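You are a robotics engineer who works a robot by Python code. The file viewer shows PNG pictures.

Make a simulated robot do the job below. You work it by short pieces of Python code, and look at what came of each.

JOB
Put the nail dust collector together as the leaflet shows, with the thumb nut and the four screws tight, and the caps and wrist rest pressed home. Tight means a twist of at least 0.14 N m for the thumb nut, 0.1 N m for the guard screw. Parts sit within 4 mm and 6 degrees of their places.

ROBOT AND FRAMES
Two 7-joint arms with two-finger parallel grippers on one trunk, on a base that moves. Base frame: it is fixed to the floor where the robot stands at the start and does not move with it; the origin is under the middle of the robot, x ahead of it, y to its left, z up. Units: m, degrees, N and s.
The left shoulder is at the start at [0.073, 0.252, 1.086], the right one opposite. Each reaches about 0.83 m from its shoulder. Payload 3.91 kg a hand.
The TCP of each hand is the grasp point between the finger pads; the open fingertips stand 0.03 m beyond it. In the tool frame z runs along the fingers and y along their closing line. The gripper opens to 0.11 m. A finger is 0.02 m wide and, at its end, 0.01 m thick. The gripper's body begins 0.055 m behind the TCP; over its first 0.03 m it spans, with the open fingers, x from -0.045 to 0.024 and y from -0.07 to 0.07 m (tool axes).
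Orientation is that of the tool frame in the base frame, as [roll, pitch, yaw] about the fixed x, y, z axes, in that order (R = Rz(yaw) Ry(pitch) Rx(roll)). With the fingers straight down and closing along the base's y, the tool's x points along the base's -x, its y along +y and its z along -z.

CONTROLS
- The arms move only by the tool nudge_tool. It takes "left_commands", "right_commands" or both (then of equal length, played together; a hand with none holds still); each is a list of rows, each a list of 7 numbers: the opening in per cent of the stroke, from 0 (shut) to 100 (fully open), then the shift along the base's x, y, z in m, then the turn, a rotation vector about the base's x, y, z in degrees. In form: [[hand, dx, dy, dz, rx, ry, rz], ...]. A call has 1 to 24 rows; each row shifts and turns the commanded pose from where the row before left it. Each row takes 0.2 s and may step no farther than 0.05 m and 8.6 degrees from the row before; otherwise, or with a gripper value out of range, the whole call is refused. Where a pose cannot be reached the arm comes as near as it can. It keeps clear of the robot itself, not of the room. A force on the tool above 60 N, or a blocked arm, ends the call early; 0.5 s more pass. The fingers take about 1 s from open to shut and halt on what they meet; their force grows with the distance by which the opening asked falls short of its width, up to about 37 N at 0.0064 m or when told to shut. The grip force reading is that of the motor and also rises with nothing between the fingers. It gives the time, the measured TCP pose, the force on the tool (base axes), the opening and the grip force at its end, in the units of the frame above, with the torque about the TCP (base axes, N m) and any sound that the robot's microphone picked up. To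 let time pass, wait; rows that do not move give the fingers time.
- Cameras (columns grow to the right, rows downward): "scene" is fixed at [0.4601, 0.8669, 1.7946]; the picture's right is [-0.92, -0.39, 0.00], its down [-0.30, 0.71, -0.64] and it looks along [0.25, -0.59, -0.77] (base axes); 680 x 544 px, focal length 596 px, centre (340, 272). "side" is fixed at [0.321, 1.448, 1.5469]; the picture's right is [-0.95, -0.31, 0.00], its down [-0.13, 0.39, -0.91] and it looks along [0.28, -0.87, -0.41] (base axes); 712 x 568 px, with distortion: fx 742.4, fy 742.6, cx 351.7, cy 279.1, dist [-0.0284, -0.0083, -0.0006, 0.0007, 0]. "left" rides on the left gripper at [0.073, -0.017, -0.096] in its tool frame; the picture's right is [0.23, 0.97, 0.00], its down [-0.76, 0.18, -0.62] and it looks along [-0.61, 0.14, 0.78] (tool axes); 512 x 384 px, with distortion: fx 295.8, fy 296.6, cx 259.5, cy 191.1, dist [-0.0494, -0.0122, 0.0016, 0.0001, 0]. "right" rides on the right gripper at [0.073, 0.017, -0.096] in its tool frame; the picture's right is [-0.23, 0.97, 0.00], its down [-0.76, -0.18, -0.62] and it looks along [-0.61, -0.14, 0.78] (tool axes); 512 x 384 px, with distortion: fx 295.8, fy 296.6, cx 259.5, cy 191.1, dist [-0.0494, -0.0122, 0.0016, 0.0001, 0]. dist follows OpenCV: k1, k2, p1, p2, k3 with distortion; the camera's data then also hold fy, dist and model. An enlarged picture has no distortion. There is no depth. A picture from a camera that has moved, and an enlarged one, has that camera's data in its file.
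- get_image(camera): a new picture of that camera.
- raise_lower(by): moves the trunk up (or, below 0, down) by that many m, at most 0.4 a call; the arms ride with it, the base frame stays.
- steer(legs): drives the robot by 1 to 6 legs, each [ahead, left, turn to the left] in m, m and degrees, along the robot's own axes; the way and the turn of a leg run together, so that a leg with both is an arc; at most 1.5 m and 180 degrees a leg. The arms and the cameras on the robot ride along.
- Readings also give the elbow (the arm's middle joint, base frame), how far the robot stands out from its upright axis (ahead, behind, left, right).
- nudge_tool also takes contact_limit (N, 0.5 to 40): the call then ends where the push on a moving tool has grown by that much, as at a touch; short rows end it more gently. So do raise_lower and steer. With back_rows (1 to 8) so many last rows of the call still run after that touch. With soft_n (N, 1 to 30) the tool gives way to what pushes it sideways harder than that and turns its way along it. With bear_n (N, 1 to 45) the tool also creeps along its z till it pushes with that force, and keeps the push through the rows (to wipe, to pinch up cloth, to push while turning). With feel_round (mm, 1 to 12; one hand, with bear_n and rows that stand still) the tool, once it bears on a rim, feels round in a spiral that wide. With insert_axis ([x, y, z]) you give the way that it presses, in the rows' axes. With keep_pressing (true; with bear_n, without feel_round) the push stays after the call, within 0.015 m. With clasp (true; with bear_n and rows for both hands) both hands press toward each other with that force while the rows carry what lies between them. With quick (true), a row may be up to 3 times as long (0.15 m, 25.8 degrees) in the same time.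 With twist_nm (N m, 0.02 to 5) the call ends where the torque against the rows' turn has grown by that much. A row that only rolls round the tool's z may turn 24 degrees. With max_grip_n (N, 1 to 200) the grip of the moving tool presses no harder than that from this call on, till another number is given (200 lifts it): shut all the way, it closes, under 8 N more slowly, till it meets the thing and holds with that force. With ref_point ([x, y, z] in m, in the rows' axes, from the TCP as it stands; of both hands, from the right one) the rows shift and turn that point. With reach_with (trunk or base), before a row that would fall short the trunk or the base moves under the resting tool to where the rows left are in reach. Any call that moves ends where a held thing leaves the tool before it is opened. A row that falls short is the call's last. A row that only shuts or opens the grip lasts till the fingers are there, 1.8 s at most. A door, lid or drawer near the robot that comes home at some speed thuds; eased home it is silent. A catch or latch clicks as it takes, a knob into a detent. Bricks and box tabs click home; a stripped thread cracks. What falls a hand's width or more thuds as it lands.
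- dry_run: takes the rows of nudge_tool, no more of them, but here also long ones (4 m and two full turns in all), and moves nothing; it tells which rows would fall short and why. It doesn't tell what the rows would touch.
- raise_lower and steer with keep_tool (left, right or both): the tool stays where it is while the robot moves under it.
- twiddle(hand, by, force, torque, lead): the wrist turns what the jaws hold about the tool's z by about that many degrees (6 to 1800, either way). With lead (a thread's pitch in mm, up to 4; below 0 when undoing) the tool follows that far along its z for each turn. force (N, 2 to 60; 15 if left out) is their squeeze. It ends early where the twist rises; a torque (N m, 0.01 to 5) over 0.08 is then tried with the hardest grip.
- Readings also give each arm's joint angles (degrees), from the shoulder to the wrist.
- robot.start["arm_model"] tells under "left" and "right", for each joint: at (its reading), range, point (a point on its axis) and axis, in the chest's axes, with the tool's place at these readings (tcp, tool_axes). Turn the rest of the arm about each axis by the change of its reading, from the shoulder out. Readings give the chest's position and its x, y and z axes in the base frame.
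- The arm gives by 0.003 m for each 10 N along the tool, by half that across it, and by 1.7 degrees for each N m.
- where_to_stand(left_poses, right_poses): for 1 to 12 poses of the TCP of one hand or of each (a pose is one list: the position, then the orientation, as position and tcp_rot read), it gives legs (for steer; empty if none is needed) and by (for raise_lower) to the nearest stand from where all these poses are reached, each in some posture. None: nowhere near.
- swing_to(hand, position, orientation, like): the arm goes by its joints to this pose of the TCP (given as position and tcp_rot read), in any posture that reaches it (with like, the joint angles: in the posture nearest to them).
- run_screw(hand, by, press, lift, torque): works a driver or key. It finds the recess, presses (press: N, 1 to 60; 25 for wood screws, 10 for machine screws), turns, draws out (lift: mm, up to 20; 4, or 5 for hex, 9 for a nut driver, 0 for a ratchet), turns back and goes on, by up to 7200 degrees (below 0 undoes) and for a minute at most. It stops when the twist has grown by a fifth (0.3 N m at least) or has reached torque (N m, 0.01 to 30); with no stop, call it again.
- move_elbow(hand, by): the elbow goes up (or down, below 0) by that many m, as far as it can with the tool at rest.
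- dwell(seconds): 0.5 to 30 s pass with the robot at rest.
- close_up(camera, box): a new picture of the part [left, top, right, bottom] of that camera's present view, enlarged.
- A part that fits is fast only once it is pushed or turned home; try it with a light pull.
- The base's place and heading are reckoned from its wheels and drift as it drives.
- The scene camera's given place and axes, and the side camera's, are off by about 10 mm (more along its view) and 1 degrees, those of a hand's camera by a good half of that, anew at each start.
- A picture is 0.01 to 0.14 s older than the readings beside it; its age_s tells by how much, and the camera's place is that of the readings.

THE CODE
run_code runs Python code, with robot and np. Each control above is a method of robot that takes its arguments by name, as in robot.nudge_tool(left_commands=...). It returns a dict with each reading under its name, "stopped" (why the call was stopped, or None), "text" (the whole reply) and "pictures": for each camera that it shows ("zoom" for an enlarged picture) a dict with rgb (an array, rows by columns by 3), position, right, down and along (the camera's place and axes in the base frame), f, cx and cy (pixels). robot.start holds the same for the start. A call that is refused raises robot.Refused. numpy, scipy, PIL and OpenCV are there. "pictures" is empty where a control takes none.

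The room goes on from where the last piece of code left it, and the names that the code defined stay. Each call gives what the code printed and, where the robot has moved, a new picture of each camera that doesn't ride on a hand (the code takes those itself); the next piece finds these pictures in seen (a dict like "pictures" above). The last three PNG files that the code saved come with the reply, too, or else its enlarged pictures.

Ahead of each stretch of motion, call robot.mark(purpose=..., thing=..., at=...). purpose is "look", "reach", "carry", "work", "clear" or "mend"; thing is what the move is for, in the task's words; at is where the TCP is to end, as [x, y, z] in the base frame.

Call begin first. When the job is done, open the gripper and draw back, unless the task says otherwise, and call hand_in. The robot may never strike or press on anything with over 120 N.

Request:
begin()

```text
The code runs in /workdir/runs/start0.
time_s: 0.0
left_position: [0.3601, 0.2397, 1.2253]
left_tcp_rot: [180.0, 0.0, 180.0]
left_wrist_force: [-0.2, -0.1, 0.4]
left_torque: [-0.03, -0.04, 0.0]
left_width: 0.1099
left_grasp_force: 0.2
left_joint angles: [18.1, 138.9, 51.6, 105.2, -35.3, 99.3, -131.2]
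left_elbow: [0.1494, 0.4531, 1.3394]
right_position: [0.361, -0.0549, 1.1373]
right_tcp_rot: [179.9, 0.1, 179.8]
right_wrist_force: [0.9, 0.3, -0.4]
right_torque: [-0.01, -0.01, 0.0]
right_width: 0.1101
right_grasp_force: 0.0
right_joint angles: [136.0, 17.7, -61.5, 108.1, -63.5, 115.2, -79.7]
right_elbow: [0.3827, -0.3295, 1.1873]
trunk travel left (down, up): [-0.35, 0.164]
robot x, y, heading: [-0.0026, -0.0019, -0.1]
stands out: [0.451, 0.306, 0.533, 0.396]
chest position: [0.0556, 0.0001, 1.0959]
chest axes: [[0.8595, 0.0, -0.5112], [0.0, 1.0, 0.0], [0.5112, 0.0, 0.8595]]
at 0 s; pictures: scene, side
```

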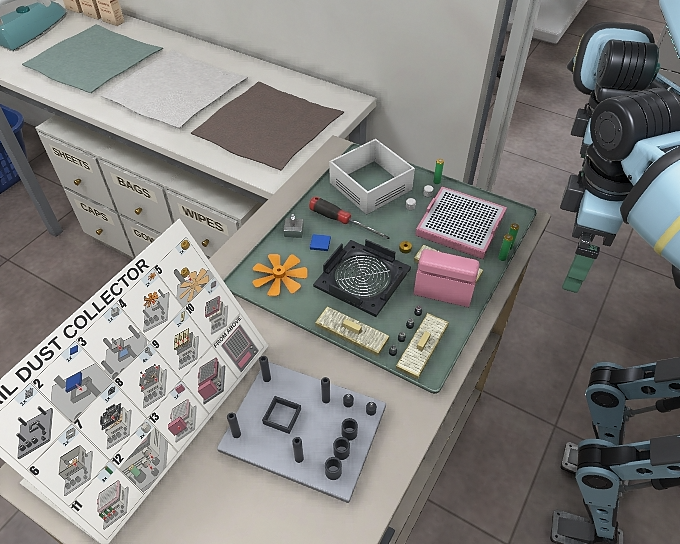

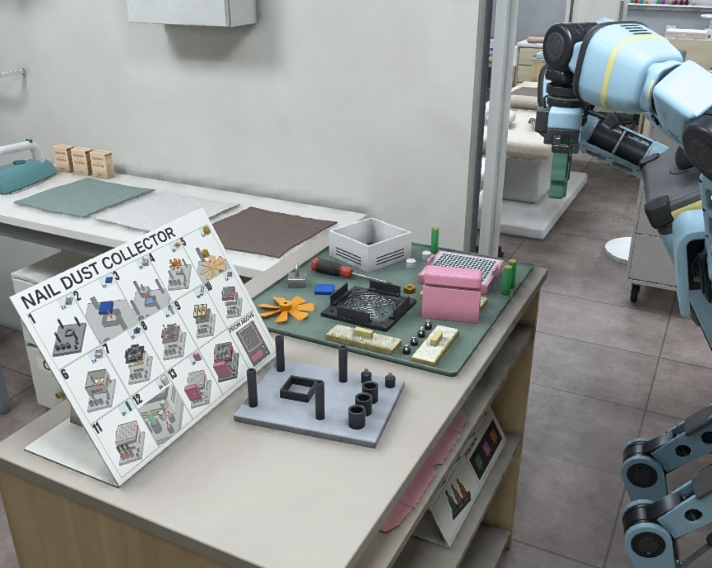

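```python
from PIL import Image
import cv2
def save(name, rgb, s=1):
    im=Image.fromarray(np.asarray(rgb).astype(np.uint8))
    if s!=1: im=im.resize((int(im.width*s),int(im.height*s)),Image.LANCZOS)
    im.save(name)
print(robot.start.keys())
print(robot.start['arm_model'])
r=robot.close_up(camera='side',box=[0,200,290,490]); print(r['text']); print(r['pictures']['zoom']['rgb'].shape)
save('a.png',r['pictures']['zoom']['rgb'])
r=robot.close_up(camera='scene',box=[0,210,280,544]); save('b.png',r['pictures']['zoom']['rgb'])
r=robot.close_up(camera='scene',box=[220,130,540,400]); save('c.png',r['pictures']['zoom']['rgb'])
```

```text
dict_keys(['stopped', 'text', 'time_s', 'left_position', 'left_tcp_rot', 'left_wrist_force', 'left_torque', 'left_width', 'left_grasp_force', 'left_joint angles', 'left_elbow', 'right_position', 'right_tcp_rot', 'right_wrist_force', 'right_torque', 'right_width', 'right_grasp_force', 'right_joint angles', 'right_elbow', 'trunk travel left (down, up)', 'robot x, y, heading', 'stands out', 'chest position', 'chest axes', 'pictures', 'arm_model'])
{'left': {'at': [18.09, 138.91, 51.63, 105.2, -35.27, 99.28, -131.2], 'range': [[-66.0, 170.0], [-23.0, 147.0], [-147.0, 147.0], [2.0, 144.0], [-164.0, 164.0], [-115.0, 115.0], [-172.0, 172.0]], 'point': [[0.02, 0.182, 0.0], [0.02, 0.252, 0.0], [-0.0034, 0.3176, 0.0715], [-0.045, 0.453, 0.2589], [-0.0016, 0.3944, 0.3313], [0.0979, 0.2393, 0.4297], [0.1261, 0.2393, 0.3824]], 'axis': [[0.0, -1.0, 0.0], [0.9506, 0.0, 0.3106], [0.2341, -0.6573, -0.7164], [0.872, 0.4678, -0.1443], [-0.4763, 0.7425, -0.471], [0.6466, 0.6588, 0.3847], [-0.5113, 0.0, 0.8594]], 'slides': [False, False, False, False, False, False, False], 'tcp': [0.1951, 0.2393, 0.2664], 'tool_axes': [[-0.8594, -0.0001, -0.5113], [-0.0001, 1.0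, -0.0001], [0.5113, 0.0, -0.8594]]}, 'right': {'at': [136.01, 17.7, -61.53, 108.14, -63.55, 115.16, -79.75], 'range': [[-66.0, 170.0], [-23.0, 147.0], [-147.0, 147.0], [2.0, 144.0], [-164.0, 164.0], [-115.0, 115.0], [-172.0, 172.0]], 'point': [[0.02, -0.182, 0.0], [0.02, -0.252, 0.0], [0.0861, -0.2824, 0.0684], [0.2355, -0.3281, 0.2438], [0.2179, -0.2414, 0.2961], [0.1437, -0.0553, 0.3555], [0.1718, -0.0553, 0.3082]], 'axis': [[0.0, -1.0, 0.0], [0.7194, 0.0, -0.6946], [0.6617, -0.304, 0.6854], [-0.7331, -0.4542, 0.5063], [-0.3555, 0.8905, 0.284], [-0.8457, -0.177, -0.5035], [0.5114, 0.0008, -0.8593]], 'slides': [False, False, False, False, False, False, False], 'tcp': [0.2408, -0.0552, 0.1922], 'tool_axes': [[-0.8593, 0.0009, -0.5114], [0.0004, 1.0, 0.0012], [0.5114, 0.0008, -0.8593]]}}
1.95 times; it has an f, cx and cy of its own
(571, 712, 3)
at 0 s; pictures: a.png, b.png, c.png
```

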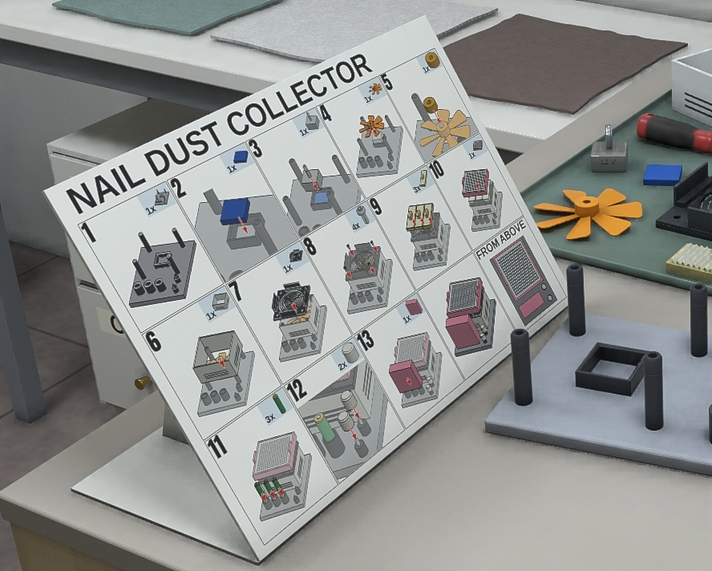

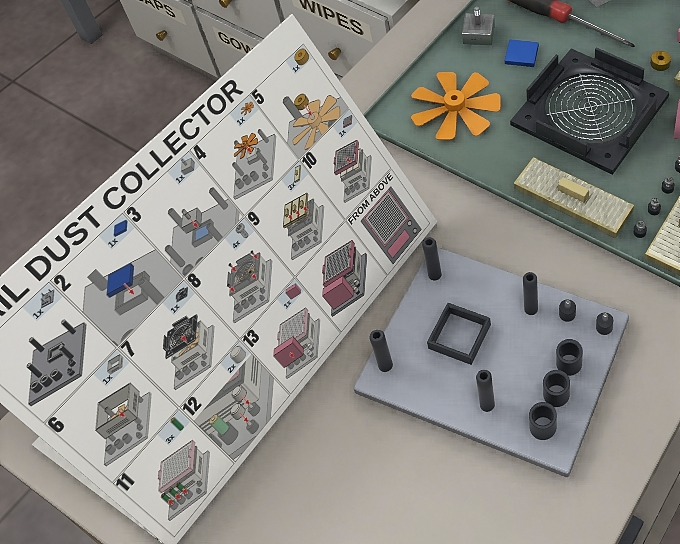

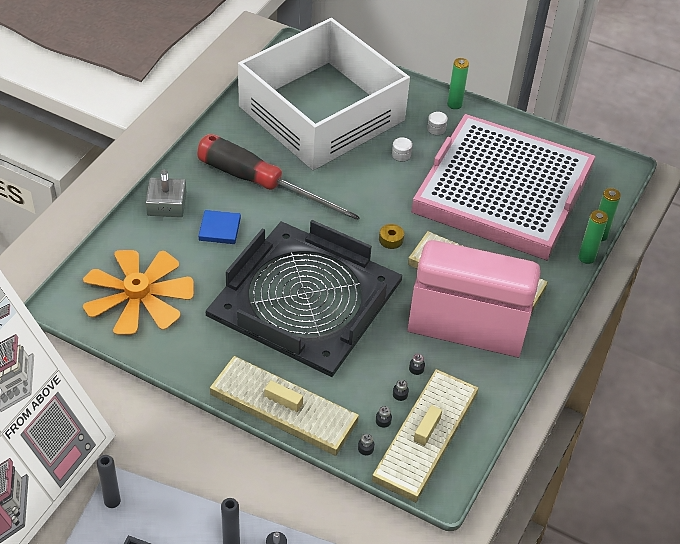

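```python
def cu(cam,box,name=None):
    r=robot.close_up(camera=cam,box=[int(b) for b in box]); p=r['pictures']['zoom']
    if name: save(name,p['rgb'])
    return p
p=cu('side',[30,270,150,366],'a.png'); print({k:v for k,v in p.items() if k!='rgb'})
p=cu('side',[115,220,235,316],'b.png')
p=cu('side',[70,330,190,426],'c.png')
```

```text
{'position': array([0.321 , 1.448 , 1.5469]), 'right': array([-0.951 , -0.3091,  0.    ]), 'down': array([-0.1271,  0.3911, -0.9115]), 'along': array([ 0.2817, -0.8669, -0.4112]), 'f': 4337.4, 'cx': 1893.3, 'cy': 56.2, 'age_s': 0.04}
at 0 s; pictures: a.png, b.png, c.png
```

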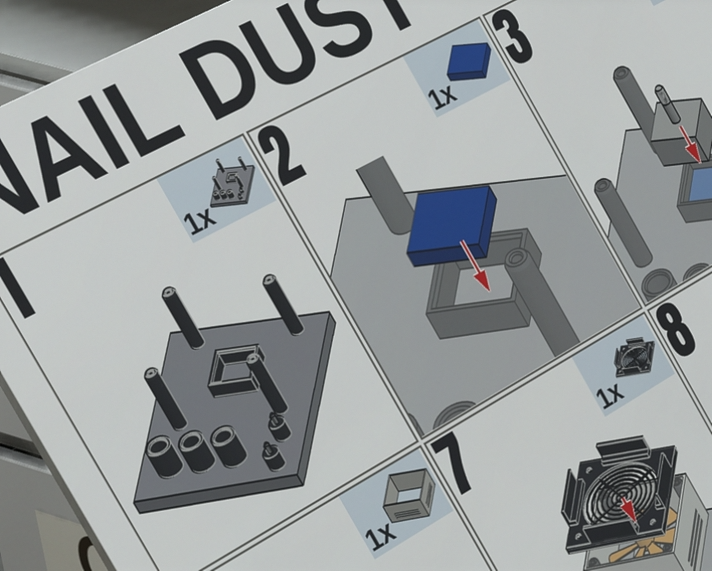

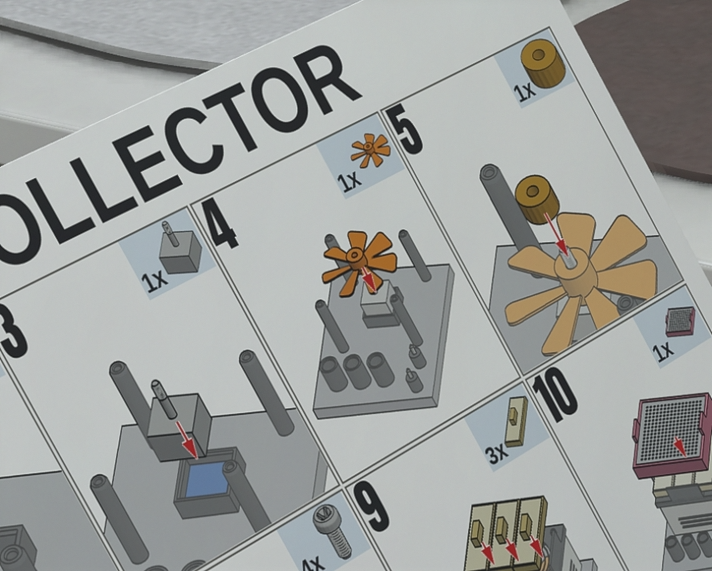

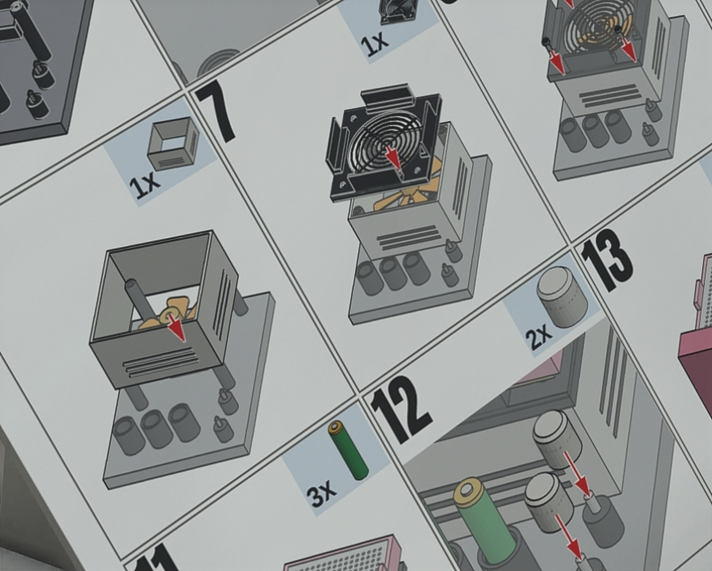

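```python
p=cu('side',[150,280,270,376],'a.png')
p=cu('side',[90,380,210,476],'b.png')
p=cu('side',[165,320,285,416],'c.png')
```

```text
at 0 s; pictures: a.png, b.png, c.png
```

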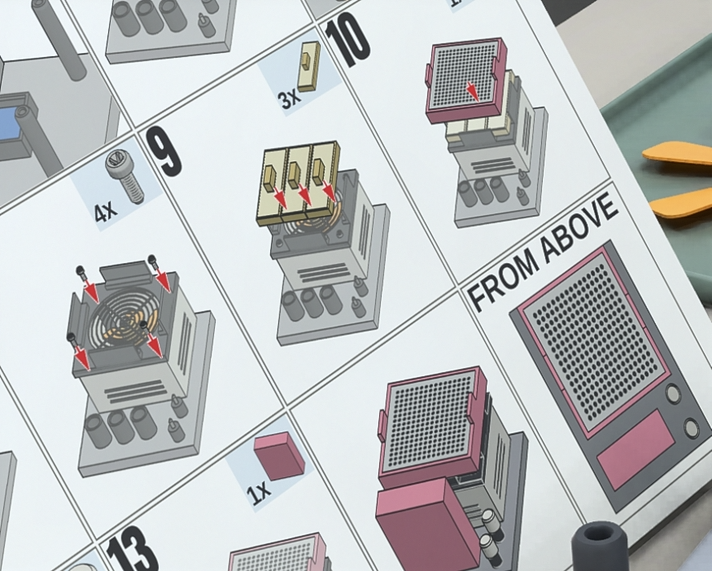

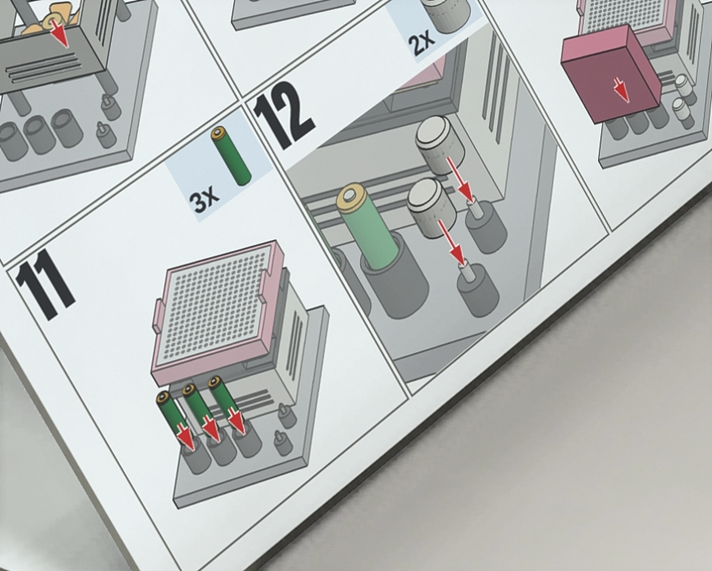

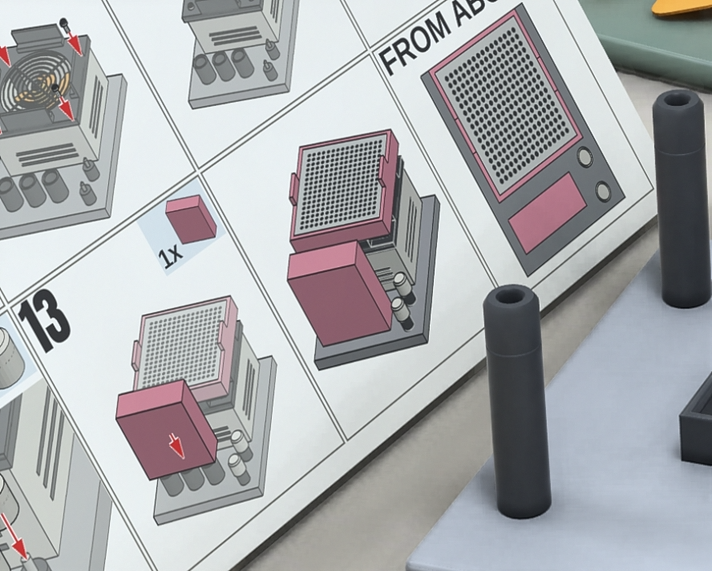

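```python
Z={}
Z['sc_base']=cu('scene',[210,345,410,505],'a.png')
Z['sd_base']=cu('side',[225,320,415,472],'b.png')
Z['sc_1']=cu('scene',[245,190,385,302],'c.png')
```

```text
at 0 s; pictures: a.png, b.png, c.png
```

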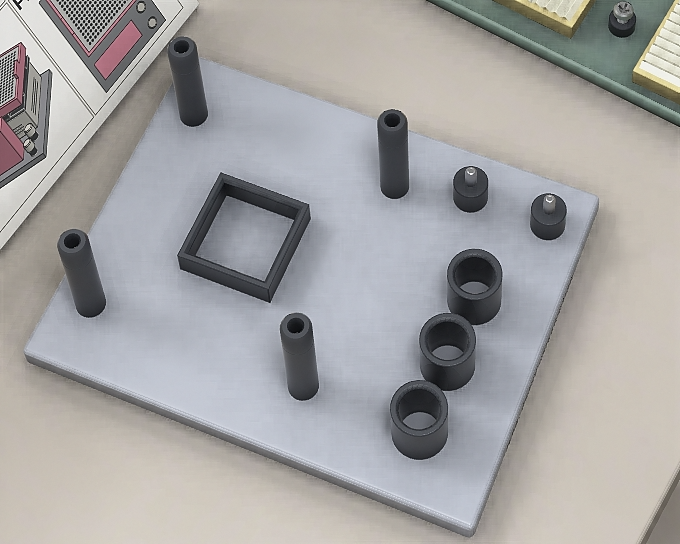

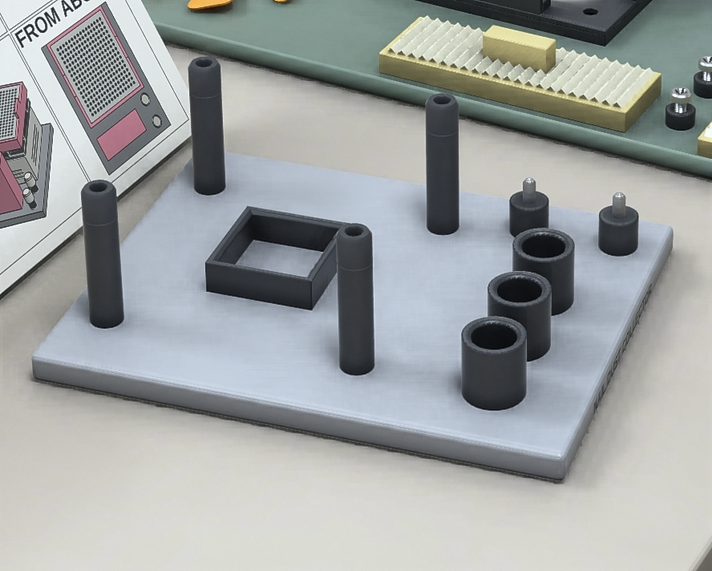

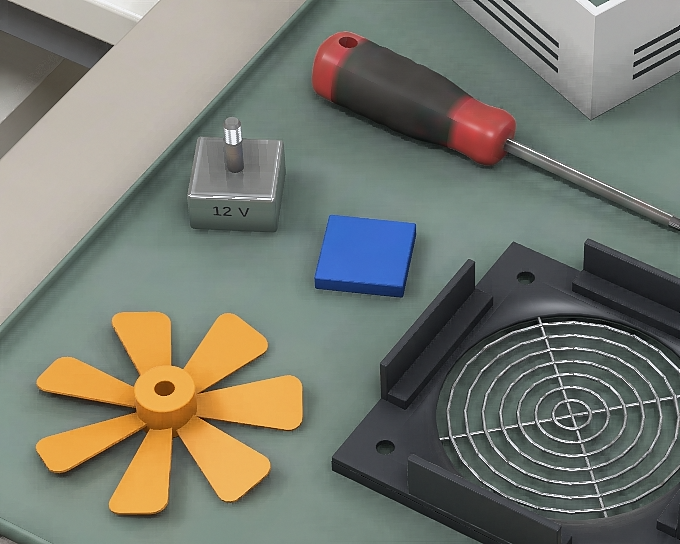

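```python
Z['sc_2']=cu('scene',[310,275,450,387],'a.png')
Z['sc_3']=cu('scene',[390,180,530,312],'b.png')
Z['sc_4']=cu('scene',[320,130,460,242],'c.png')
```

```text
at 0 s; pictures: a.png, b.png, c.png
```

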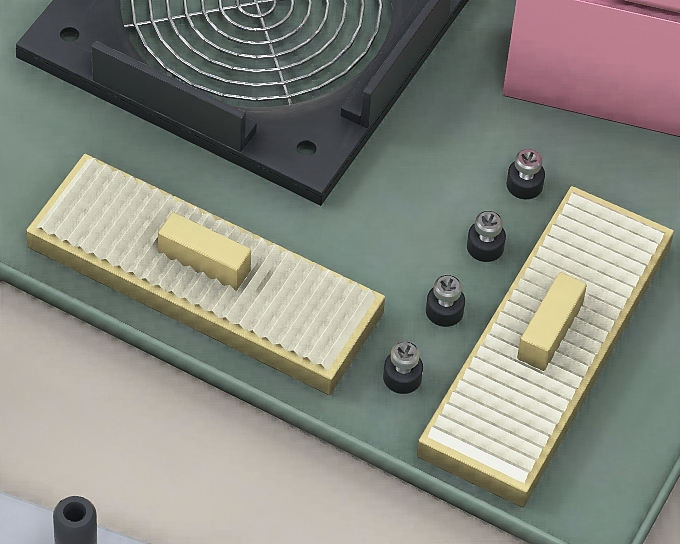

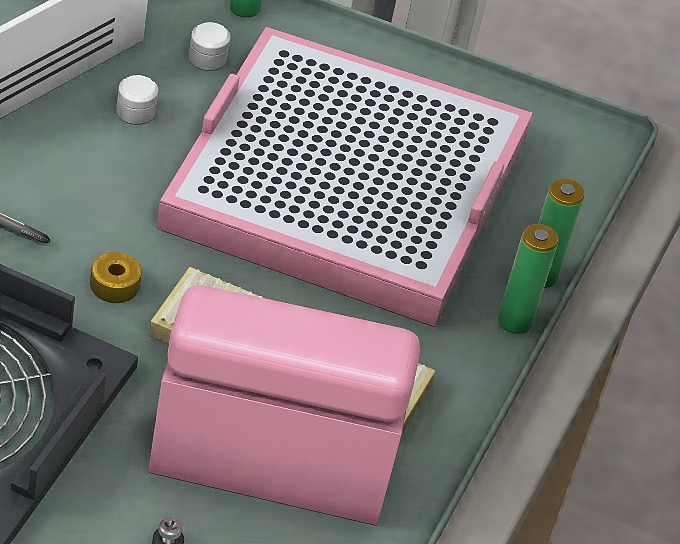

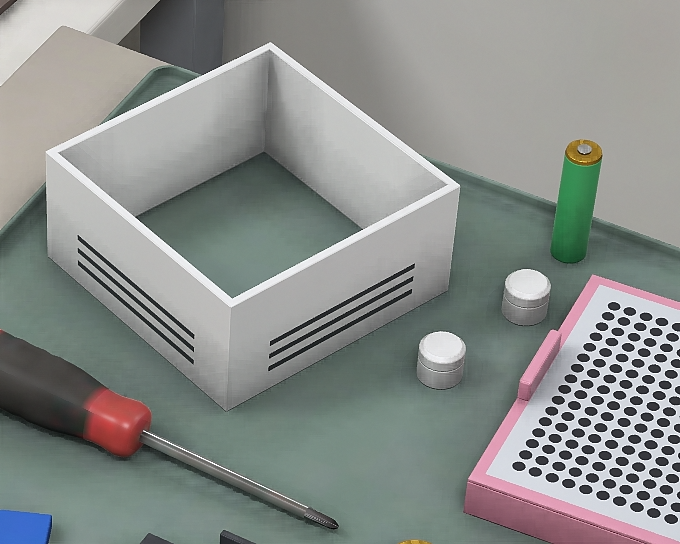

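```python
Z['sd_1']=cu('side',[250,240,380,344],'a.png')
Z['sd_2']=cu('side',[325,270,465,382],'b.png')
Z['sd_3']=cu('side',[395,215,535,327],'c.png')
```

```text
at 0 s; pictures: a.png, b.png, c.png
```

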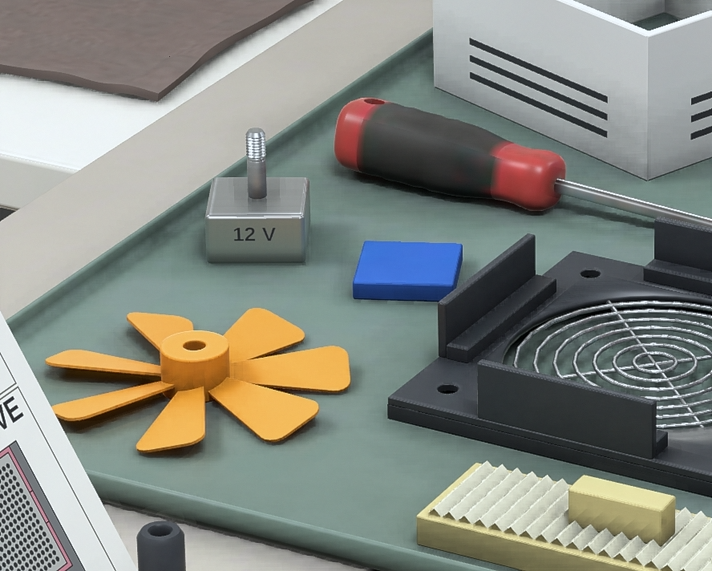

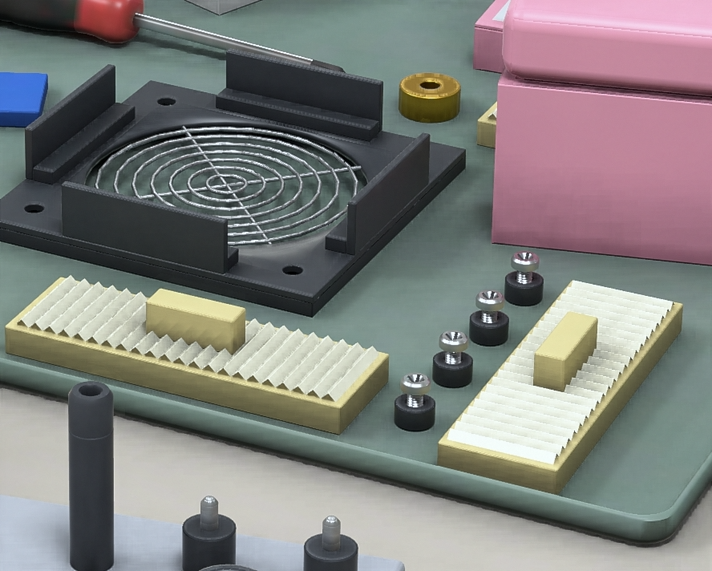

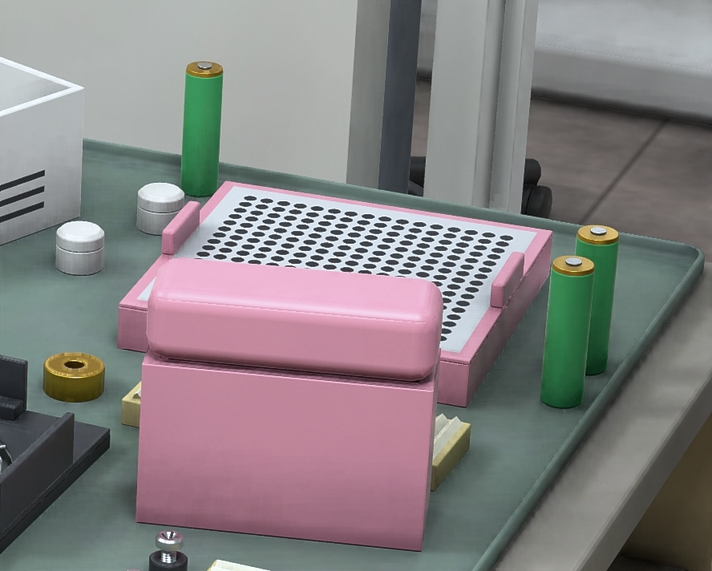

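```python
def gi(cam,name=None,s=1):
    r=robot.get_image(camera=cam); p=r['pictures'][cam]
    if name: save(name,p['rgb'],s)
    return p
L0=gi('left','a.png',1.5); R0=gi('right','b.png',1.5)
print({k:v for k,v in L0.items() if k!='rgb'})
print({k:v for k,v in R0.items() if k!='rgb'})
for k,p in robot.start['pictures'].items(): print(k,{k:v for k,v in p.items() if k!='rgb'})
for k,p in Z.items(): print(k,p['f'],p['cx'],p['cy'])
import time
```

```text
{'position': array([0.286 , 0.2216, 1.3215]), 'right': array([-0.226 ,  0.9741, -0.0013]), 'down': array([0.7625, 0.1777, 0.6221]), 'along': array([ 0.6062,  0.1397, -0.783 ]), 'f': 295.8, 'cx': 259.5, 'cy': 191.1, 'fy': 296.6, 'dist': array([-0.0494, -0.0122,  0.0016,  0.0001,  0.    ]), 'model': 'radial', 'age_s': 0.031}
{'position': array([ 0.2894, -0.039 ,  1.2334]), 'right': array([2.296e-01, 9.732e-01, 5.000e-04]), 'down': array([ 0.7612, -0.1799,  0.6231]), 'along': array([ 0.6065, -0.1427, -0.7822]), 'f': 295.8, 'cx': 259.5, 'cy': 191.1, 'fy': 296.6, 'dist': array([-0.0494, -0.0122,  0.0016,  0.0001,  0.    ]), 'model': 'radial', 'age_s': 0.048}
scene {'position': array([0.4601, 0.8669, 1.7946]), 'right': array([-0.9202, -0.3914,  0.    ]), 'down': array([-0.3006,  0.7067, -0.6405]), 'along': array([ 0.2507, -0.5894, -0.768 ]), 'f': 595.7, 'cx': 340.0, 'cy': 272.0, 'age_s': 0.048}
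right {'position': array([ 0.2894, -0.039 ,  1.2334]), 'right': array([2.296e-01, 9.732e-01, 5.000e-04]), 'down': array([ 0.7612, -0.1799,  0.6231]), 'along': array([ 0.6065, -0.1427, -0.7822]), 'f': 295.8, 'cx': 259.5, 'cy': 191.1, 'fy': 296.6, 'dist': array([-0.0494, -0.0122,  0.0016,  0.0001,  0.    ]), 'model': 'radial', 'age_s': 0.048}
left {'position': array([0.286 , 0.2216, 1.3215]), 'right': array([-0.226 ,  0.9741, -0.0013]), 'down': array([0.7625, 0.1777, 0.6221]), 'along': array([ 0.6062,  0.1397, -0.783 ]), 'f': 295.8, 'cx': 259.5, 'cy': 191.1, 'fy': 296.6, 'dist': array([-0.0494, -0.0122,  0.0016,  0.0001,  0.    ]), 'model': 'radial', 'age_s': 0.031}
side {'position': array([0.321 , 1.448 , 1.5469]), 'right': array([-0.951 , -0.3091,  0.    ]), 'down': array([-0.1271,  0.3911, -0.9115]), 'along': array([ 0.2817, -0.8669, -0.4112]), 'f': 742.4, 'cx': 351.7, 'cy': 279.1, 'fy': 742.6, 'dist': array([-0.0284, -0.0083, -0.0006,  0.0007,  0.    ]), 'model': 'radial', 'age_s': 0.04}
sc_base 2025.4 442.0 -248.2
sd_base 2774.2 475.0 -152.6
sc_1 2893.4 461.4 398.3
sc_2 2893.4 145.7 -14.6
sc_3 2455.0 -154.5 379.2
sc_4 2893.4 97.1 689.7
sd_1 4061.7 557.1 214.7
sd_2 3771.6 135.6 46.8
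sd_3 3767.1 -219.6 326.2
at 0 s; pictures: a.png, b.png
```

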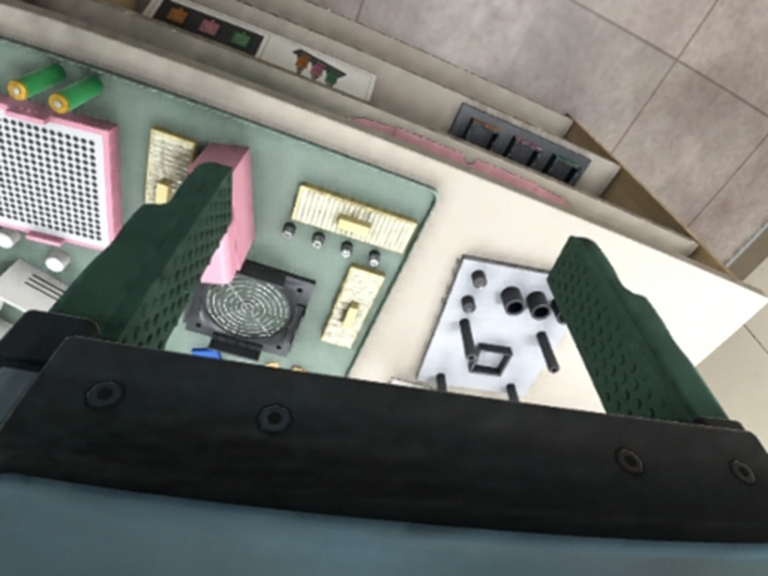

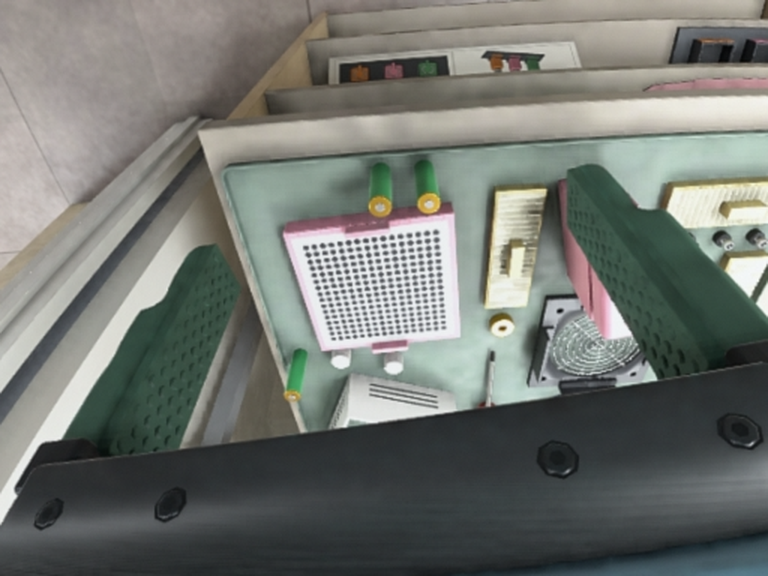

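```python
from scipy.spatial.transform import Rotation as Rot
from scipy.optimize import least_squares
np.set_printoptions(precision=4,suppress=True,linewidth=160)
def Rm(p):
    M=np.array([p['right'],p['down'],p['along']],float).T
    u,s,vt=np.linalg.svd(M); return u@vt
def ray0(p,uv):
    d=np.array([(uv[0]-p['cx'])/p['f'],(uv[1]-p['cy'])/p['f'],1.]); d=Rm(p)@d
    return np.array(p['position'],float),d/np.linalg.norm(d)
def tri_rays(rs):
    A=np.zeros((3,3));b=np.zeros(3)
    for o,d in rs:
        M=np.eye(3)-np.outer(d,d);A+=M;b+=M@o
    X=np.linalg.solve(A,b)
    return X,[float(np.linalg.norm(np.cross(X-o,d))) for o,d in rs]
P={'postA':[('sc_base',183,46),('sd_base',204,63)],'postB':[('sc_base',392,119),('sd_base',442,101)],
'postC':[('sc_base',72,240),('sd_base',98,187)],'postD':[('sc_base',295,324),('sd_base',354,231)],
'cornC':[('sc_base',25,352),('sd_base',33,358)],'cornD':[('sc_base',472,528),('sd_base',564,460)],'cornB':[('sc_base',598,197),('sd_base',672,226)],
'motortip':[('sc_1',232,121),('sd_1',256,131)],'fanhole':[('sc_1',164,388),('sd_1',195,345)],
'pad1':[('sc_1',330,215),('sd_1',364,241)],'pad2':[('sc_1',416,223),('sd_1',463,243)],
'nut':[('sc_3',116,269),('sd_3',74,365)],'cap1':[('sc_3',138,89),('sd_3',80,232)],'bat1':[('sc_3',540,234),('sd_3',573,261)],'bat3':[('sc_4',584,149),('sd_3',204,66)],
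'screw1':[('sc_2',404,352),('sd_2',415,380)],'screw4':[('sc_2',528,158),('sd_2',525,259)]}
for k,o in P.items():
    X,e=tri_rays([ray0(Z[n],(u,v)) for n,u,v in o]); print(k,X,np.round(e,4))
```

```text
postA [0.7812 0.4334 0.9403] [0.0011 0.0011]
postB [0.6701 0.4286 0.9375] [0.0023 0.0023]
postC [0.7811 0.5444 0.9389] [0.0003 0.0003]
postD [0.6694 0.5399 0.9365] [0.0011 0.0011]
cornC [0.7986 0.5785 0.8718] [0.0003 0.0003]
cornD [0.5705 0.5693 0.8658] [0.0014 0.0014]
cornB [0.5726 0.3944 0.871 ] [0.0032 0.0032]
motortip [0.8895 0.095  0.9241] [0.0047 0.0047]
fanhole [0.8656 0.2146 0.89  ] [0.0036 0.0036]
pad1 [0.8463 0.0926 0.8816] [0.0048 0.0048]
pad2 [0.8095 0.082  0.8814] [0.0055 0.0055]
nut [0.6546 0.0443 0.8806] [0.0069 0.0069]
cap1 [ 0.6829 -0.0749  0.89  ] [0.0081 0.0081]
bat1 [ 0.4608 -0.0159  0.9284] [0.0091 0.0091]
bat3 [ 0.6519 -0.177   0.9367] [0.0095 0.0095]
screw1 [0.5962 0.2904 0.8808] [0.0044 0.0044]
screw4 [0.5805 0.1868 0.8809] [0.0057 0.0057]
at 0 s; pictures: none, as the robot has not moved
```

```python
Z['L0_a']=cu('left',[265,160,405,265],'a.png')
Z['L0_b']=cu('left',[120,110,300,245],'b.png')
Z['L0_c']=cu('left',[0,30,180,200],'c.png')
```

```text
at 0 s; pictures: a.png, b.png, c.png
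```

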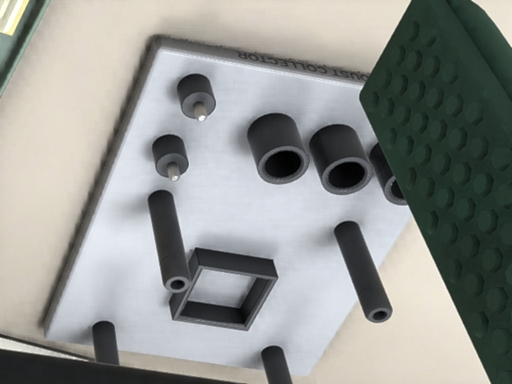

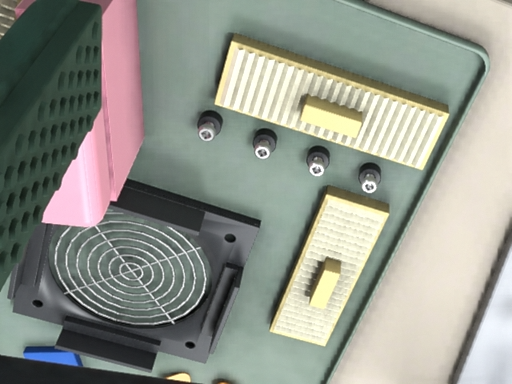

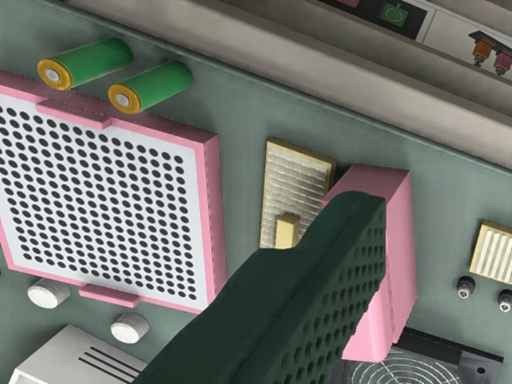

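```python
Z['R0_a']=cu('right',[170,95,340,290],'a.png')
Z['R0_b']=cu('right',[300,110,460,280],'b.png')
Z['R0_c']=cu('right',[412,100,512,200],'c.png')
```

```text
at 0 s; pictures: a.png, b.png, c.png
```

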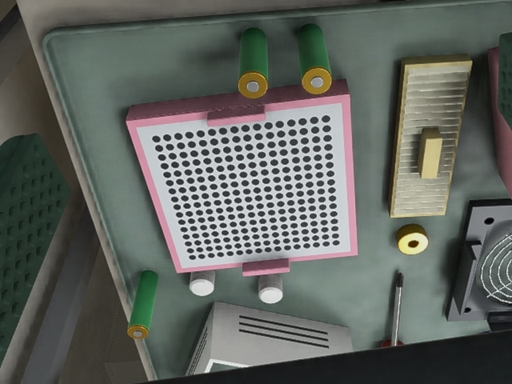

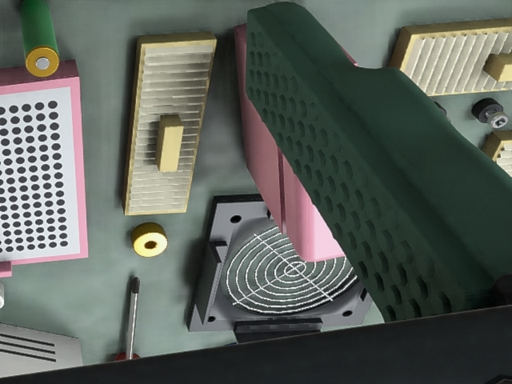

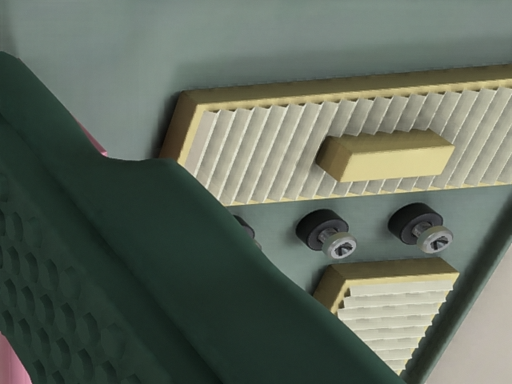

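```python
CAM={}
def camof(n):
    if n in CAM: return CAM[n]
    return {'sc':'scene','sd':'side'}.get(n[:2]) or {'L':'left','R':'right'}[n[0]]
COR={c:np.zeros(6) for c in ['scene','side','left','right']}
def pose(n,cor=None):
    p=Z[n]; c=(cor or COR)[camof(n)]
    R=Rm(p); return R@Rot.from_rotvec(c[:3]).as_matrix(), np.array(p['position'],float)+R@c[3:]
def proj(n,X,cor=None):
    p=Z[n]; R,t=pose(n,cor); Y=(np.asarray(X,float)-t)@R
    x=Y[...,0]/Y[...,2]; y=Y[...,1]/Y[...,2]
    if 'dist' in p and p['dist'] is not None:
        k1,k2,p1,p2,k3=p['dist']; r2=x*x+y*y; s=1+k1*r2+k2*r2*r2+k3*r2**3
        x,y=x*s+2*p1*x*y+p2*(r2+2*x*x), y*s+p1*(r2+2*y*y)+2*p2*x*y
    return np.stack([x*p['f']+p['cx'],y*p.get('fy',p['f'])+p['cy']],-1)
def ray(n,uv,cor=None):
    p=Z[n]; R,t=pose(n,cor)
    if 'dist' in p and p['dist'] is not None:
        K=np.array([[p['f'],0,p['cx']],[0,p.get('fy',p['f']),p['cy']],[0,0,1]])
        x,y=cv2.undistortPoints(np.array([[uv]],float),K,np.array(p['dist']))[0,0]
    else: x,y=(uv[0]-p['cx'])/p['f'],(uv[1]-p['cy'])/p['f']
    d=R@np.array([x,y,1.]); return t,d/np.linalg.norm(d)
def onz(n,uv,z):
    o,d=ray(n,uv); return o+d*(z-o[2])/d[2]
def tri(obs):
    return tri_rays([ray(n,(u,v)) for n,u,v in obs])
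P['postB']+=[('L0_a',177,285)];P['postD']+=[('L0_a',378,315)]
P['pin2']=[('sc_base',549,198),('sd_base',618,194),('L0_a',201,117)]
P['pin1']=[('sc_base',470,170),('sd_base',529,179),('L0_a',173,177)]
P['tube1']=[('sc_base',474,272),('sd_base',543,243),('L0_a',282,165)]
P['tube2']=[('sc_base',447,335),('sd_base',519,286),('L0_a',346,175)]
P['tube3']=[('sc_base',419,404),('sd_base',494,333)]
P['screw1']+=[('L0_b',368,186)];P['screw4']+=[('L0_b',207,132)]
P['screw2']=[('sc_2',448,285),('sd_2',453,338),('L0_b',316,168),('R0_c',437,241)]
P['screw3']=[('sc_2',489,220),('sd_2',490,297),('L0_b',262,151),('R0_c',343,248)]
P['gh1']=[('sc_2',306,148),('sd_2',293,269),('L0_b',230,238)]
P['gh2']=[('sc_2',69,34),('sc_1',385,447),('sd_2',34,208),('sd_1',447,388),('L0_b',190,345),('R0_b',347,313)]
P['gh3']=[('sc_1',525,277),('sd_1',590,273),('sd_2',166,101),('L0_b',37,303),('R0_b',211,319)]
P['gh4']=[('sc_3',94,363),('R0_b',235,218)]
P['gc']=[('sc_1',572,414),('sd_1',651,362),('sd_2',226,183),('L0_b',132,271),('R0_b',293,268)]
P['bat1']+=[('L0_c',122,100),('R0_a',317,82),('R0_b',42,63)]
P['bat2']=[('sc_3',567,189),('sd_3',598,231),('L0_c',52,75),('R0_a',253,86)]
P['bat3']+=[('R0_a',138,333)]
P['cap1']+=[('L0_c',125,331),('R0_a',270,296),('sc_4',442,345)]
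P['cap2']=[('sc_3',210,36),('sd_3',161,192),('sc_4',527,282),('L0_c',42,296),('R0_a',201,288)]
P['nut']+=[('R0_a',413,241),('R0_b',150,243),('sd_2',430,84)]
P['gr1']=[('sc_3',160,202),('sd_3',118,304),('sc_4',468,481),('R0_a',357,255)]
P['gr2']=[('sc_3',269,28),('sd_3',226,181),('sc_4',595,276),('R0_a',177,272)]
P['gr3']=[('sc_3',532,113),('sd_3',552,230),('R0_a',126,120)]
P['gr4']=[('sc_3',442,299),('sd_3',470,364),('R0_a',349,94),('L0_c',204,143)]
SIG={'scene':(1,.012),'side':(1,.012),'left':(.55,.006),'right':(.55,.006)}
EXTRA=[]
def ba(P,verbose=True):
    global COR,X3
    names=list(P); cams=list(COR)
    X0=np.array([tri(P[k])[0] for k in names])
    def unpack(x):
        return {c:x[6*i:6*i+6] for i,c in enumerate(cams)}, dict(zip(names,x[24:].reshape(-1,3)))
    def res(x):
        cor,X=unpack(x); r=[]
        for k in names:
            for n,u,v in P[k]: r+=list((proj(n,X[k],cor)-(u,v))/1.0)
        for c in cams:
            r+=list(cor[c][:3]/np.radians(SIG[c][0]*.7))+list(cor[c][3:]/(SIG[c][1]*.7))
        for f in EXTRA: r+=list(f(cor,X))
        return np.array(r)
    x0=np.concatenate([COR[c] for c in cams]+[X0.ravel()])
    s=least_squares(res,x0,x_scale=.01,loss='soft_l1',f_scale=2)
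    COR,X3=unpack(s.x)
    for c in cams: print(c,np.degrees(COR[c][:3]).round(2),(COR[c][3:]*1e3).round(1))
    if verbose:
        for k in names: print(k,X3[k],[ (n,tuple((proj(n,X3[k])-(u,v)).round(1).tolist())) for n,u,v in P[k] if np.abs(proj(n,X3[k])-(u,v)).max()>1.3])
    return s
def level(keys,s=.0003):
    return lambda cor,X:[(X[k][2]-np.mean([X[j][2] for j in keys]))/s for k in keys]
EXTRA=[level(['postA','postB','postC','postD']),level(['bat1','bat2','bat3']),level(['screw1','screw2','screw3','screw4']),level(['gh1','gh2','gh3','gh4']),level(['gr1','gr2','gr3','gr4']),level(['tube1','tube2','tube3']),level(['cap1','cap2'])]
s=ba(P)
```

```text
scene [ 0.95 -0.32  1.07] [ 15.1  -8.  -25.1]
side [-0.13 -0.63  0.06] [ 12.9 -18.8   0. ]
left [ 0.24 -0.45  0.17] [-3.   8.7 -0.7]
right [-3.41 -0.74 -0.09] [  4.6 -16.7  29.8]
postA [0.7911 0.4094 0.9441] [('sc_base', (-1.4, 0.1))]
postB [0.6753 0.409  0.9443] []
postC [0.7901 0.525  0.9442] []
postD [0.6742 0.5231 0.9441] [('sc_base', (-0.2, -1.4))]
cornC [0.8087 0.5598 0.8763] []
cornD [0.5729 0.5567 0.8758] []
cornB [0.5758 0.3758 0.8776] []
motortip [0.9129 0.0397 0.9141] []
fanhole [0.8848 0.1716 0.8834] []
pad1 [0.8666 0.0406 0.8718] []
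pad2 [0.8273 0.0314 0.8724] []
nut [ 0.6643 -0.0033  0.8741] [('sc_3', (1.0, -3.2)), ('R0_a', (0.4, 1.6)), ('sd_2', (-0.2, 2.1))]
cap1 [ 0.6948 -0.1313  0.8815] [('sc_3', (0.0, -1.4)), ('R0_a', (0.4, -2.0))]
bat1 [ 0.4615 -0.0501  0.9306] []
bat3 [ 0.6612 -0.2347  0.9307] [('sc_4', (-1.0, 2.4)), ('R0_a', (-1.2, 2.2))]
screw1 [0.6003 0.2673 0.8862] [('sd_2', (-0.3, -2.1))]
screw4 [0.5841 0.1613 0.8862] [('sc_2', (0.6, 2.0)), ('sd_2', (0.1, -3.2)), ('L0_b', (-0.4, 2.1))]
pin2 [0.5948 0.3999 0.9052] []
pin1 [0.6371 0.3997 0.9048] []
tube1 [0.6144 0.4515 0.9067] []
tube2 [0.614  0.4868 0.9067] []
tube3 [0.6133 0.5231 0.9067] []
screw2 [0.594  0.2339 0.8867] [('sc_2', (-0.1, 4.8)), ('L0_b', (3.5, 1.2)), ('R0_c', (-2.3, 0.6))]
screw3 [0.5886 0.1994 0.887 ] [('sc_2', (-0.1, 6.8)), ('L0_b', (4.7, 1.3)), ('R0_c', (-10.5, 0.1))]
gh1 [0.6723 0.1805 0.8748] [('sd_2', (-1.1, 2.1)), ('L0_b', (-2.7, -1.7))]
gh2 [0.7873 0.1598 0.8743] [('L0_b', (-3.2, -1.4)), ('R0_b', (17.5, 0.1))]
gh3 [0.7683 0.0459 0.8741] [('L0_b', (-2.0, -0.9)), ('R0_b', (9.0, -0.9))]
gh4 [0.654  0.0637 0.8738] [('sc_3', (0.9, -2.7)), ('R0_b', (10.8, 0.8))]
gc [0.721  0.1124 0.8731] [('sc_1', (-1.3, -0.8)), ('sd_1', (2.3, 0.2)), ('L0_b', (-4.8, -1.4)), ('R0_b', (16.8, 0.5))]
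bat2 [ 0.4554 -0.0857  0.9309] [('L0_c', (2.3, 0.6)), ('R0_a', (-2.9, 0.2))]
cap2 [ 0.6704 -0.1893  0.8816] [('sc_3', (0.4, -2.1)), ('L0_c', (2.3, 0.8)), ('R0_a', (-1.7, -1.6))]
gr1 [ 0.6551 -0.0449  0.8868] [('R0_a', (6.2, -0.5))]
gr2 [ 0.6404 -0.1993  0.8872] [('sc_3', (-1.7, 0.3)), ('sd_3', (1.7, -0.3))]
gr3 [ 0.486  -0.1832  0.8875] [('sd_3', (-1.1, 1.6)), ('R0_a', (-5.8, -0.7))]
gr4 [ 0.4991 -0.0308  0.8868] [('R0_a', (5.2, -4.4)), ('L0_c', (-1.9, -0.1))]
at 0 s; pictures: none, as the robot has not moved
```

```python
for k in ['L0_a','L0_b','L0_c','R0_a','R0_b','R0_c']: print(k,{a:b for a,b in Z[k].items() if a!='rgb'},Z[k]['rgb'].shape)
P2={k:[o for o in v if o[0][0]!='R'] for k,v in P.items()}
P2={k:v for k,v in P2.items() if len(v)>1}
COR={c:np.zeros(6) for c in COR}
E0=EXTRA; EXTRA=[level(['postA','postB','postC','postD']),level(['bat1','bat2','bat3']),level(['screw1','screw2','screw3','screw4']),level(['gh1','gh2','gh3']),level(['gr1','gr2','gr3','gr4']),level(['tube1','tube2','tube3']),level(['cap1','cap2'])]
s=ba(P2)
for k,v in P.items():
    for n,u,w in v:
        if n[0]=='R' and k in X3: print(k,n,(u,w),proj(n,X3[k]).round(1))
```

```text
L0_a {'position': array([0.286 , 0.2216, 1.3215]), 'right': array([-0.226 ,  0.9741, -0.0013]), 'down': array([0.7625, 0.1777, 0.6221]), 'along': array([ 0.6062,  0.1397, -0.783 ]), 'f': 1064.2, 'cx': -19.8, 'cy': 114.1, 'age_s': 0.031} (384, 512, 3)
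L0_b {'position': array([0.286 , 0.2216, 1.3215]), 'right': array([-0.226 ,  0.9741, -0.0013]), 'down': array([0.7625, 0.1777, 0.6221]), 'along': array([ 0.6062,  0.1397, -0.783 ]), 'f': 828.9, 'cx': 397.7, 'cy': 231.3, 'age_s': 0.031} (384, 512, 3)
L0_c {'position': array([0.286 , 0.2216, 1.3215]), 'right': array([-0.226 ,  0.9741, -0.0013]), 'down': array([0.7625, 0.1777, 0.6221]), 'along': array([ 0.6062,  0.1397, -0.783 ]), 'f': 613.4, 'cx': 604.9, 'cy': 365.3, 'age_s': 0.031} (384, 512, 3)
R0_a {'position': array([ 0.2894, -0.039 ,  1.2334]), 'right': array([0.2296, 0.9732, 0.0005]), 'down': array([ 0.7612, -0.1799,  0.6231]), 'along': array([ 0.6065, -0.1427, -0.7822]), 'f': 578.2, 'cx': 264.9, 'cy': 189.5, 'age_s': 0.048} (384, 512, 3)
R0_b {'position': array([ 0.2894, -0.039 ,  1.2334]), 'right': array([0.2296, 0.9732, 0.0005]), 'down': array([ 0.7612, -0.1799,  0.6231]), 'along': array([ 0.6065, -0.1427, -0.7822]), 'f': 648.6, 'cx': -15.9, 'cy': 183.8, 'age_s': 0.048} (384, 512, 3)
R0_c {'position': array([ 0.2894, -0.039 ,  1.2334]), 'right': array([0.2296, 0.9732, 0.0005]), 'down': array([ 0.7612, -0.1799,  0.6231]), 'along': array([ 0.6065, -0.1427, -0.7822]), 'f': 1074.0, 'cx': -511.1, 'cy': 351.4, 'age_s': 0.048} (384, 512, 3)
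scene [0.85 0.46 0.8 ] [  1.8   1.5 -18.4]
side [ 0.13 -0.23 -0.02] [ 6.1 -2.6  5. ]
left [0.07 0.02 0.21] [-0.7  0.3  3.3]
right [-0.  0. -0.] [-0. -0.  0.]
postA [0.7854 0.4161 0.9371] []
postB [0.671  0.4154 0.9372] [('L0_a', (-0.1, -1.3))]
postC [0.7849 0.5311 0.9371] []
postD [0.6702 0.5296 0.9371] []
cornC [0.8029 0.5654 0.8696] []
cornD [0.5697 0.5623 0.8687] []
cornB [0.5716 0.3823 0.8712] []
motortip [0.9022 0.0524 0.9109] []
fanhole [0.8754 0.182  0.8795] []
pad1 [0.8564 0.0526 0.8689] []
pad2 [0.8179 0.0431 0.8694] []
nut [0.656  0.012  0.8733] []
cap1 [ 0.6865 -0.1197  0.8781] [('sc_4', (0.1, 1.4))]
bat1 [ 0.4562 -0.0408  0.9262] []
bat3 [ 0.6538 -0.2258  0.9261] []
screw1 [0.5959 0.273  0.8784] []
screw4 [0.5793 0.1669 0.8783] []
pin2 [0.5908 0.406  0.898 ] []
pin1 [0.6328 0.4059 0.8978] []
tube1 [0.6104 0.4578 0.8997] []
tube2 [0.6101 0.4931 0.8997] []
tube3 [0.6097 0.5291 0.8996] []
screw2 [0.5901 0.2375 0.8784] []
screw3 [0.5847 0.202  0.8784] []
gh1 [0.6658 0.1893 0.8707] []
gh2 [0.7791 0.17   0.8707] []
gh3 [0.7599 0.0566 0.8706] []
gc [0.7132 0.1233 0.8698] [('sc_1', (-1.4, 0.3)), ('sd_1', (2.6, -0.4))]
bat2 [ 0.4502 -0.0775  0.9261] []
cap2 [ 0.6621 -0.1779  0.8782] [('sc_3', (0.6, -2.0))]
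gr1 [ 0.6477 -0.0337  0.8833] []
gr2 [ 0.6325 -0.1891  0.8833] [('sc_3', (-1.3, -0.1)), ('sd_3', (1.7, 0.5))]
gr3 [ 0.4793 -0.1757  0.8833] []
gr4 [ 0.4929 -0.0205  0.8831] [('sd_3', (-0.5, -1.6))]
nut R0_a (413, 241) [420.4 242.4]
nut R0_b (150, 243) [158.5 243.2]
cap1 R0_a (270, 296) [278.5 293.5]
bat1 R0_a (317, 82) [326.5  81. ]
bat1 R0_b (42, 63) [53.2 62. ]
bat3 R0_a (138, 333) [148.5 331.1]
screw2 R0_c (437, 241) [351.9 244.1]
screw3 R0_c (343, 248) [257.2 250.4]
gh2 R0_b (347, 313) [355.8 312.3]
gh3 R0_b (211, 319) [218.7 317.9]
gc R0_b (293, 268) [303.4 267.5]
bat2 R0_a (253, 86) [263.6  84.9]
cap2 R0_a (201, 288) [209.9 286. ]
gr1 R0_a (357, 255) [367.8 252.7]
gr2 R0_a (177, 272) [187.4 270. ]
gr3 R0_a (126, 120) [138.1 120.2]
gr4 R0_a (349, 94) [359.5  91.9]
at 0 s; pictures: none, as the robot has not moved
```

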